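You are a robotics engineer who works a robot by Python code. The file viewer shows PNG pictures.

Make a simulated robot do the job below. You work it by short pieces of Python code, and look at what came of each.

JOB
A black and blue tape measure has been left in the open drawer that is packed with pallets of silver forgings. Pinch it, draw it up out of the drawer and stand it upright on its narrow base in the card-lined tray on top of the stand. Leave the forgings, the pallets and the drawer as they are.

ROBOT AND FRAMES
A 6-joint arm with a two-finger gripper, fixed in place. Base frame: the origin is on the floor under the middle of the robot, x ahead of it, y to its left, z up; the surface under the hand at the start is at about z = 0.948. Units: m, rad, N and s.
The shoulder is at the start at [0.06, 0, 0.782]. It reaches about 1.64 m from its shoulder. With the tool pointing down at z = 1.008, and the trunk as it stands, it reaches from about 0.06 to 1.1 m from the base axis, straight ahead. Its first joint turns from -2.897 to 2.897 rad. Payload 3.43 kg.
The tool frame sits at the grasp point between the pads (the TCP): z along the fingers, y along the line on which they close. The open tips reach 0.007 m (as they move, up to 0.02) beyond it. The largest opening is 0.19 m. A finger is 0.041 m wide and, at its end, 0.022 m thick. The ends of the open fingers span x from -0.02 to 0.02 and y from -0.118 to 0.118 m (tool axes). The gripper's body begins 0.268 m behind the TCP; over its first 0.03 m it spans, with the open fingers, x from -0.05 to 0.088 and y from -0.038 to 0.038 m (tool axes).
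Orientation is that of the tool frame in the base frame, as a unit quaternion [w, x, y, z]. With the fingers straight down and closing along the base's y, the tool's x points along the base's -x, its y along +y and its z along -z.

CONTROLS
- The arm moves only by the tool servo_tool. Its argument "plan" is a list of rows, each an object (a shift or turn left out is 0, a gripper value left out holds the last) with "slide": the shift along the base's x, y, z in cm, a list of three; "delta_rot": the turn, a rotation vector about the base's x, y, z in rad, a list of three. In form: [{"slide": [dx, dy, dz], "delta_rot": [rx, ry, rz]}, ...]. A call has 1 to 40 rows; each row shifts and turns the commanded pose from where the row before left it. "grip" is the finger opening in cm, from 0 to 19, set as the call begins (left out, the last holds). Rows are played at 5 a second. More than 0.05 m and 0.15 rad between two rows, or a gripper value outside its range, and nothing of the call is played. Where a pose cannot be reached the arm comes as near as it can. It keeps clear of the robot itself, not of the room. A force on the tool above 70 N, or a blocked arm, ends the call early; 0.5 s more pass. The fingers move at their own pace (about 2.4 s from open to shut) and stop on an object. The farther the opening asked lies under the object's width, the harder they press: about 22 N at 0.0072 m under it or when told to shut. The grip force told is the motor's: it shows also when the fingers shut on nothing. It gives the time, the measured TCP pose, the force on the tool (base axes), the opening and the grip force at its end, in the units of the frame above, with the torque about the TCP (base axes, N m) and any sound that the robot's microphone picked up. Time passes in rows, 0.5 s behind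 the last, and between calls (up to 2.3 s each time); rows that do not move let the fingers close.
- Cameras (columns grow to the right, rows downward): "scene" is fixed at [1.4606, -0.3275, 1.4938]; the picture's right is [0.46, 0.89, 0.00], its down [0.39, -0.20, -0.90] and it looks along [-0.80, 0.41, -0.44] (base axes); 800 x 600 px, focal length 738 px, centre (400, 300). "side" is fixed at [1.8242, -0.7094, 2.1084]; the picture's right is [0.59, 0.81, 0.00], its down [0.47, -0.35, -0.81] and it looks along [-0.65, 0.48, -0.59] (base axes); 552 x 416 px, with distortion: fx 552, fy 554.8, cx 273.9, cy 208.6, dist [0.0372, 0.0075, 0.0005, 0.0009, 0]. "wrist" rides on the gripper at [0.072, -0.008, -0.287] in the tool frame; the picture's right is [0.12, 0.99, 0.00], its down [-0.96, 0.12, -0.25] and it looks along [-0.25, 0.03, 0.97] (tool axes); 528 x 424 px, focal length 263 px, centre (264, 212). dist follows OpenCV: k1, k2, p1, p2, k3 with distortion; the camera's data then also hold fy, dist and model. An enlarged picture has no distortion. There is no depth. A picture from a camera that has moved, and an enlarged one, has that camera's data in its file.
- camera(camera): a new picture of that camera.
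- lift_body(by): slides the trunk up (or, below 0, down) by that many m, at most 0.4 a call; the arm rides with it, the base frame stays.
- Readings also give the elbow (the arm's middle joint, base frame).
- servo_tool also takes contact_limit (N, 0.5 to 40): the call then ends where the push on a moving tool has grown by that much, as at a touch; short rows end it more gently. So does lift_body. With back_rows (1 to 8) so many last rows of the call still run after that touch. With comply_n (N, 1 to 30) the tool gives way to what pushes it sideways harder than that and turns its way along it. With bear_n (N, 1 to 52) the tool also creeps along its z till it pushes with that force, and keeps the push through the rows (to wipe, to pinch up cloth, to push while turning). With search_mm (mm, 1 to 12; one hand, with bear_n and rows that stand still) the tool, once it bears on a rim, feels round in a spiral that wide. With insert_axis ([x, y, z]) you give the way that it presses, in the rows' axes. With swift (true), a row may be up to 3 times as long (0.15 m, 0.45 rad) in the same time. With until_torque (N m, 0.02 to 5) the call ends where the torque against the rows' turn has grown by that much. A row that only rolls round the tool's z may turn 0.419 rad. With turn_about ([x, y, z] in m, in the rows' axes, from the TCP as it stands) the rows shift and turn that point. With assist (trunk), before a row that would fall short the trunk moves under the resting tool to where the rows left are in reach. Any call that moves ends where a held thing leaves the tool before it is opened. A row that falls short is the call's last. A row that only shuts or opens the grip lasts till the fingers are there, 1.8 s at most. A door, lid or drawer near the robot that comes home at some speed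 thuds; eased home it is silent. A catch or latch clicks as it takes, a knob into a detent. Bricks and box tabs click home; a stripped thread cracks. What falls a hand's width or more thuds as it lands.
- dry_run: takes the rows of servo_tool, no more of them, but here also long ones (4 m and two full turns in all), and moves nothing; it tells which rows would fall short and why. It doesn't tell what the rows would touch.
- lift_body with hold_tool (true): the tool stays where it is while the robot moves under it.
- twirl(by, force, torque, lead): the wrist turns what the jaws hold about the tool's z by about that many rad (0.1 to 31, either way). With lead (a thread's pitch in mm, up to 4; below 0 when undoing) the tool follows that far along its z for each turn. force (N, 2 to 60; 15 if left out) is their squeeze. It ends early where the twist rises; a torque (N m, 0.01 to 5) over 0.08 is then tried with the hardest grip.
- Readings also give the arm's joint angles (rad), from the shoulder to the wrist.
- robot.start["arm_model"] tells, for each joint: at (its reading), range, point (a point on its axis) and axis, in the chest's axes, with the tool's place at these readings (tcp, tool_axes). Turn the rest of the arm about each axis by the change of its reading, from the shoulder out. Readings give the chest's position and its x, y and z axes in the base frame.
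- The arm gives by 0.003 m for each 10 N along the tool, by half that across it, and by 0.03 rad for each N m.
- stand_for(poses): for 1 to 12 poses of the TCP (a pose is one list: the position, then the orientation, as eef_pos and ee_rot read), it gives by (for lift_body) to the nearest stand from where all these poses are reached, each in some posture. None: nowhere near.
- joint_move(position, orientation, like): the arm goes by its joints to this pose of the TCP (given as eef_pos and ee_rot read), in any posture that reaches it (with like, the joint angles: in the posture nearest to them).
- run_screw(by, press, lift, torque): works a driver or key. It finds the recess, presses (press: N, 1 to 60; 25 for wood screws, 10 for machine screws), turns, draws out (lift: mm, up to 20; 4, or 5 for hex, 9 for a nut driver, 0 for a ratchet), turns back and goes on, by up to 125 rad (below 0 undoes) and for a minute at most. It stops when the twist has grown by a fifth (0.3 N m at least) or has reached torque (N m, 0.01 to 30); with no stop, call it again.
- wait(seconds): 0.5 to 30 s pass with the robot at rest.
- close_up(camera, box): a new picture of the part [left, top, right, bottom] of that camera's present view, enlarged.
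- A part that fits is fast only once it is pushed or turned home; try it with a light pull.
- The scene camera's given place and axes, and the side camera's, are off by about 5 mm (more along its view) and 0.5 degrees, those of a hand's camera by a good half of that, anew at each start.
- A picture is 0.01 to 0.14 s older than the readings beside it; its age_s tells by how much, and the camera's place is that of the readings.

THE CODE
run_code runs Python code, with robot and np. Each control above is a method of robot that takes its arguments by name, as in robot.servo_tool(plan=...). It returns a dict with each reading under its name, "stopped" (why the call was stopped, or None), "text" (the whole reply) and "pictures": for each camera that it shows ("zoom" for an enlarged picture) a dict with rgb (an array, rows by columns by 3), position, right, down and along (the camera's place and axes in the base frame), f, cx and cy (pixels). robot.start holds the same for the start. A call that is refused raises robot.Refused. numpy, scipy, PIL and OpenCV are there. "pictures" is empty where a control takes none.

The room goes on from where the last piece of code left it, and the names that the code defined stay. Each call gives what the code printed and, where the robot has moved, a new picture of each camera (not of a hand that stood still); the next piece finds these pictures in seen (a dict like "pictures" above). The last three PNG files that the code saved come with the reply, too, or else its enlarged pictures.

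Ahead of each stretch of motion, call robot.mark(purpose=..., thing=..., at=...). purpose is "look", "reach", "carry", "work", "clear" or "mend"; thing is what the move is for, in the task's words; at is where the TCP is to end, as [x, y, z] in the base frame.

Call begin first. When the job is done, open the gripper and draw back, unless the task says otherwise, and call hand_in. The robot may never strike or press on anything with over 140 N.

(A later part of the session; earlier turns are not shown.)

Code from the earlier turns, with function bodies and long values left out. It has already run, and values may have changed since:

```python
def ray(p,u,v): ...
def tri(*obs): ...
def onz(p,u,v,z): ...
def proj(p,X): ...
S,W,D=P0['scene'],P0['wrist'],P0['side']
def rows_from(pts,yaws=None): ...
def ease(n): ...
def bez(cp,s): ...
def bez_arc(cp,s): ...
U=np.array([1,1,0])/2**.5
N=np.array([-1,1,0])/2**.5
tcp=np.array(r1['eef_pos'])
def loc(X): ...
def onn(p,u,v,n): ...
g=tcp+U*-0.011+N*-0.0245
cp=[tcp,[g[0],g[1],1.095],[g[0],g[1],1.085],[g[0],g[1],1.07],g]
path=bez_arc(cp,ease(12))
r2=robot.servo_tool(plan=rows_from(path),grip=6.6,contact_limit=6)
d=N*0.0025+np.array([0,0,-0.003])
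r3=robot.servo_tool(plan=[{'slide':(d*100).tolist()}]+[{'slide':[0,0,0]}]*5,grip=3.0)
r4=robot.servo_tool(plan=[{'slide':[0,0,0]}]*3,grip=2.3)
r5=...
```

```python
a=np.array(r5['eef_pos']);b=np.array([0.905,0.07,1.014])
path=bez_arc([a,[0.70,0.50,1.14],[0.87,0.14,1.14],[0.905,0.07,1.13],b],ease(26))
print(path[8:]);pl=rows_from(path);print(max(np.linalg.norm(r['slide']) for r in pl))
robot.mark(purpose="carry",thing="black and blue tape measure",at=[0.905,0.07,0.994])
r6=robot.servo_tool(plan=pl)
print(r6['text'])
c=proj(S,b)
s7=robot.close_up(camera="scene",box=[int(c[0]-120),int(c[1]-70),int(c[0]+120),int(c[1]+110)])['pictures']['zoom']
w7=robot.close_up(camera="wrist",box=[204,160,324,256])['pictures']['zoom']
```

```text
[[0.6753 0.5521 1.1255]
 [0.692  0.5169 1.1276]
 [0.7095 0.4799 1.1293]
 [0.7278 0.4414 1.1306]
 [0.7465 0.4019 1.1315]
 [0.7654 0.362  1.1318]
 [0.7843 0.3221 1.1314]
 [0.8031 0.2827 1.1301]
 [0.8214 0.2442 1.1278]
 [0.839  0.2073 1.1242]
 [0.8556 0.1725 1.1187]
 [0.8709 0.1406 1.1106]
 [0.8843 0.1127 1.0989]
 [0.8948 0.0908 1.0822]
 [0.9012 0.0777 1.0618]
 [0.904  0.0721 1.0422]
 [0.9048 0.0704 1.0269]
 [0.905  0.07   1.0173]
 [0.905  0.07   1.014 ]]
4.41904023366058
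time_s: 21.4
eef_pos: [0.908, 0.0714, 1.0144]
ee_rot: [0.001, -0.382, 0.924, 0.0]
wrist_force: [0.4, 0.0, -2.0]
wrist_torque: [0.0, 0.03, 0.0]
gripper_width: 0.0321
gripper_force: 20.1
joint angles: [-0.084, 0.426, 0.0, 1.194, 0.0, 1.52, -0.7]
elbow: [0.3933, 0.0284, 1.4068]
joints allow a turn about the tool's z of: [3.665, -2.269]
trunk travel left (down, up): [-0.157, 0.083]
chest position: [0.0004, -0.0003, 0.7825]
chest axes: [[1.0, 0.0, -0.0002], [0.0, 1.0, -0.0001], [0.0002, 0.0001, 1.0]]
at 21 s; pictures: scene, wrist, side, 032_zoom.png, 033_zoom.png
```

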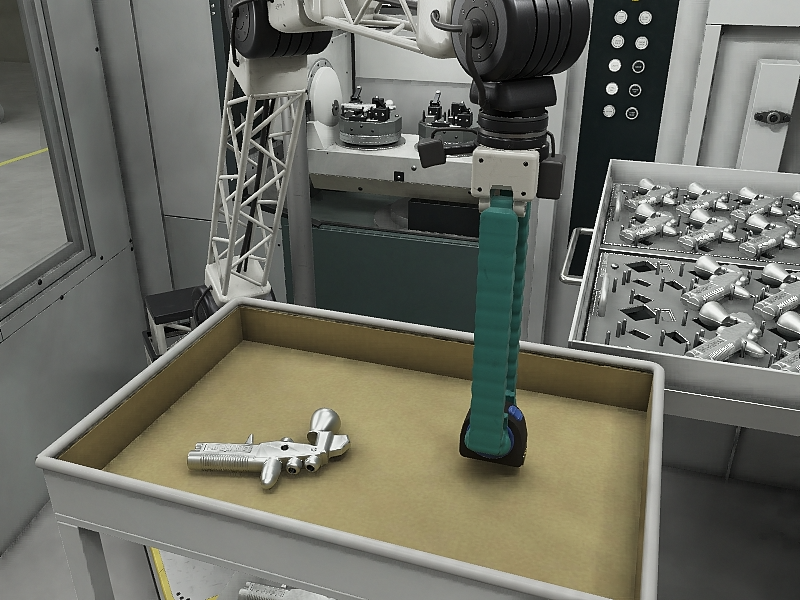

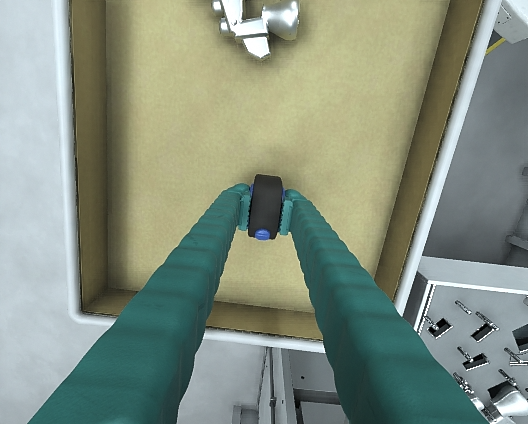

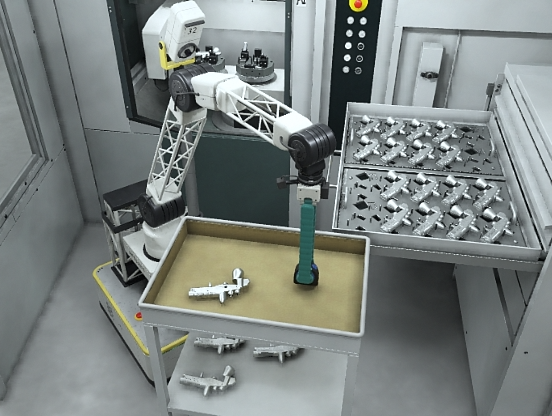

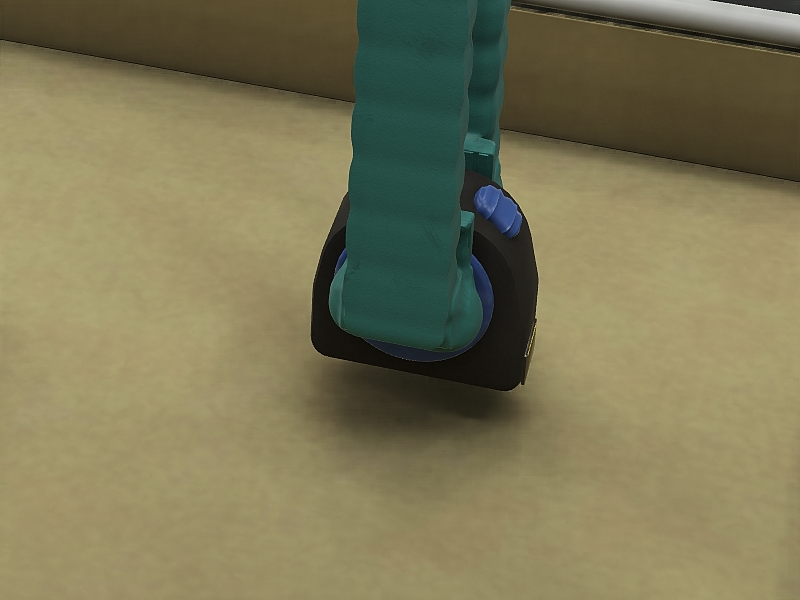

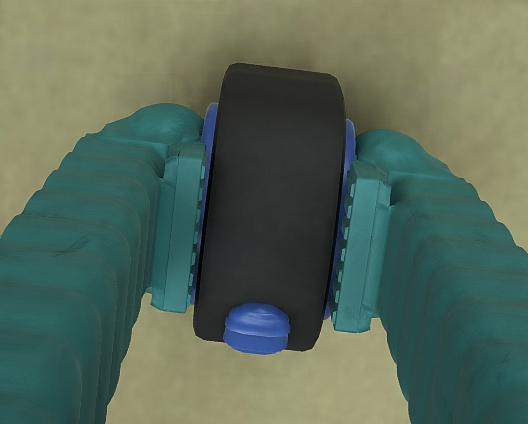

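```python
robot.mark(purpose="carry",thing="black and blue tape measure",at=[0.908,0.071,0.994])
r7=robot.servo_tool(plan=[{'slide':[0,0,-0.4]}]*3+[{'slide':[0,0,-0.25]}]+[{'slide':[0,0,-0.12]}]*14,contact_limit=3)
print(r7['text'])
s8=robot.close_up(camera="scene",box=[int(c[0]-120),int(c[1]-70),int(c[0]+120),int(c[1]+110)])['pictures']['zoom']
```

```text
time_s: 24.3
eef_pos: [0.9072, 0.0703, 0.993]
ee_rot: [0.001, -0.382, 0.924, 0.0]
wrist_force: [0.0, 0.0, -2.1]
wrist_torque: [-0.02, 0.01, 0.0]
gripper_width: 0.0321
gripper_force: 20.7
joint angles: [-0.084, 0.422, 0.0, 1.239, 0.0, 1.477, -0.7]
elbow: [0.3911, 0.0299, 1.4063]
joints allow a turn about the tool's z of: [3.665, -2.269]
trunk travel left (down, up): [-0.157, 0.083]
chest position: [0.0003, -0.0004, 0.7824]
chest axes: [[1.0, 0.0, -0.0002], [0.0, 1.0, -0.0001], [0.0002, 0.0001, 1.0]]
stopped in row 12: the force on the tool changed by as much as was asked; the commanded pose now lies on the row's line, as far along as the tool got
at 24 s; pictures: scene, wrist, side, 036_zoom.png
```

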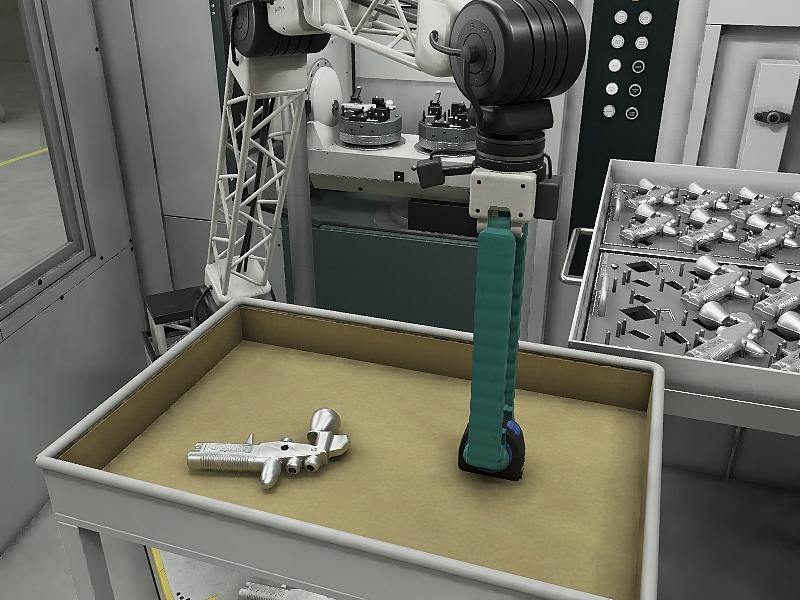

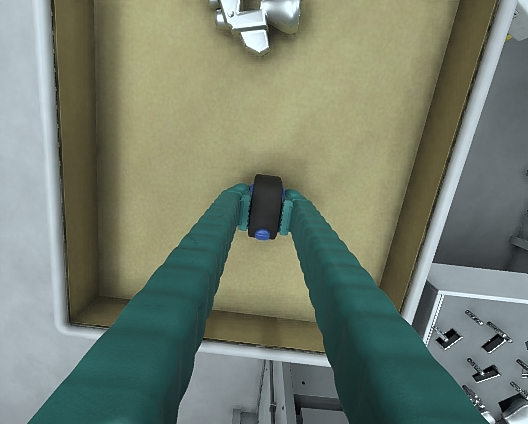

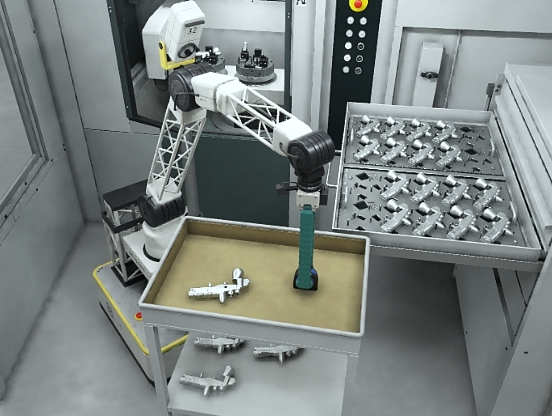

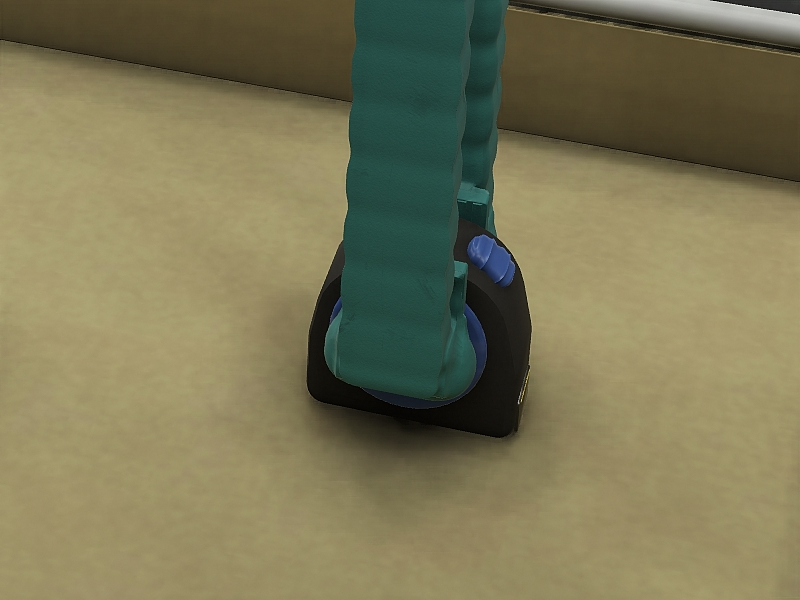

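```python
a=np.array(r7['eef_pos']);b=a+[0,0,0.18]
robot.mark(purpose="clear",thing="black and blue tape measure",at=b.tolist())
r8=robot.servo_tool(plan=[{'slide':[0,0,-0.07]}]+[{'slide':[0,0,0]}]*5+rows_from(bez([a,b],ease(10))),grip=8)
print(r8['text'])
s9=robot.close_up(camera="scene",box=[int(c[0]-120),int(c[1]-70),int(c[0]+120),int(c[1]+110)])['pictures']['zoom']
e1=robot.close_up(camera="side",box=[320,90,552,265])['pictures']['zoom']
e2=robot.close_up(camera="scene",box=[550,150,800,400])['pictures']['zoom']
```

```text
time_s: 29.4
eef_pos: [0.9069, 0.0723, 1.172]
ee_rot: [0.001, -0.382, 0.924, 0.0]
wrist_force: [0.5, -0.6, 0.3]
wrist_torque: [0.01, 0.01, -0.01]
gripper_width: 0.0797
gripper_force: 0.1
joint angles: [-0.084, 0.492, 0.0, 0.766, 0.002, 1.883, -0.7]
elbow: [0.4347, 0.0303, 1.3824]
joints allow a turn about the tool's z of: [3.665, -2.269]
trunk travel left (down, up): [-0.157, 0.083]
chest position: [0.0003, -0.0003, 0.7825]
chest axes: [[1.0, 0.0, -0.0001], [0.0, 1.0, -0.0001], [0.0001, 0.0001, 1.0]]
at 29 s; pictures: scene, wrist, side, 039_zoom.png, 040_zoom.png, 041_zoom.png
```

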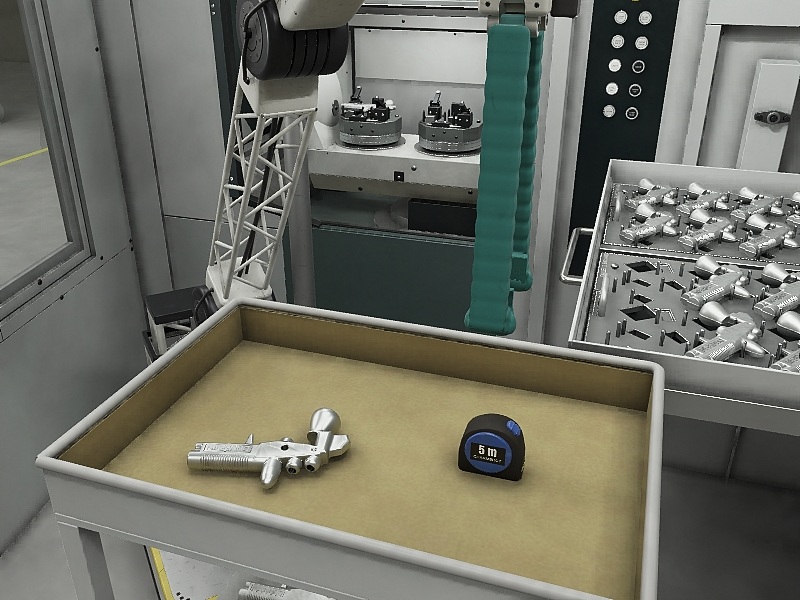

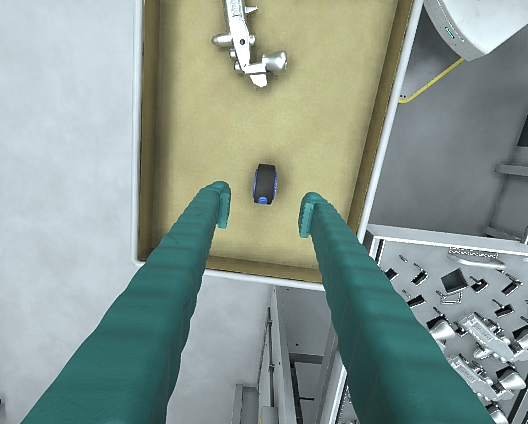

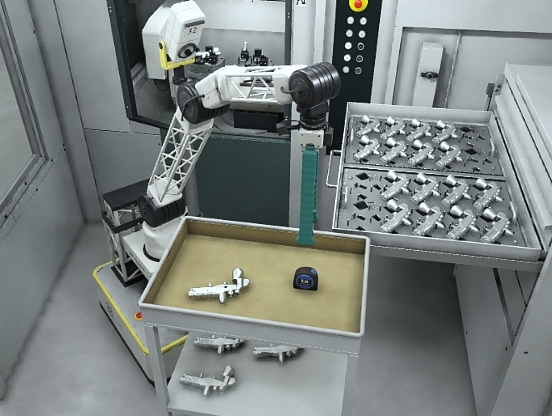

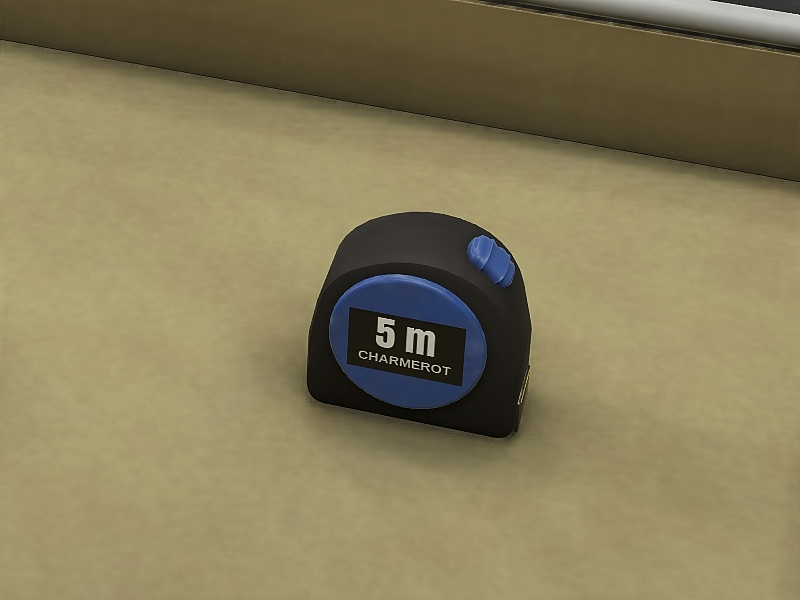

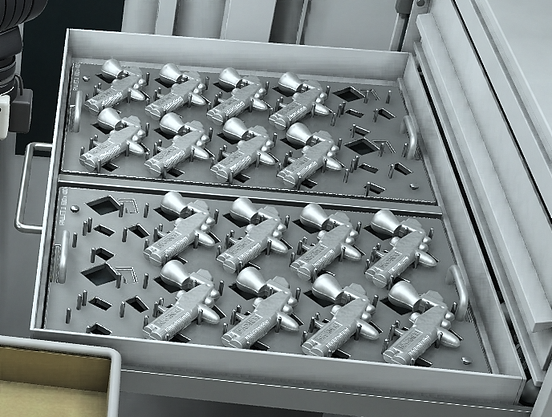

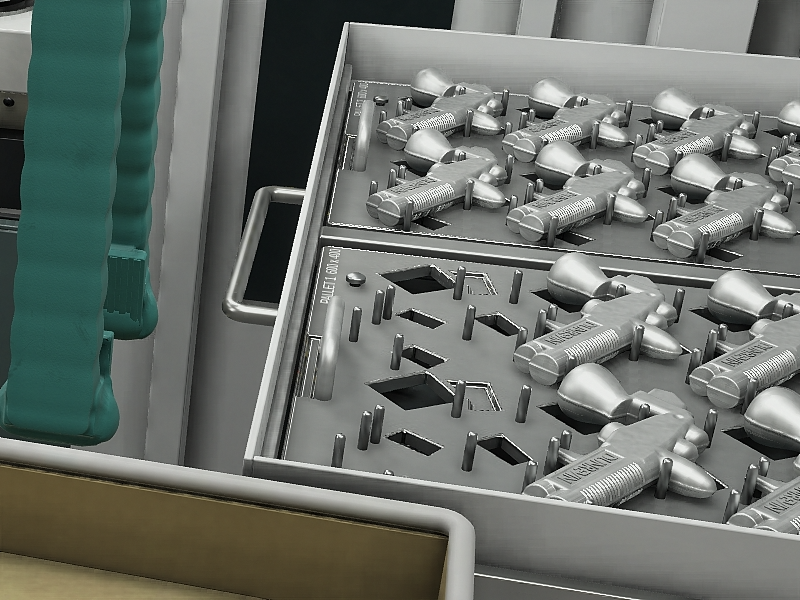

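Request:
hand_in()

```text
Handed in.
```

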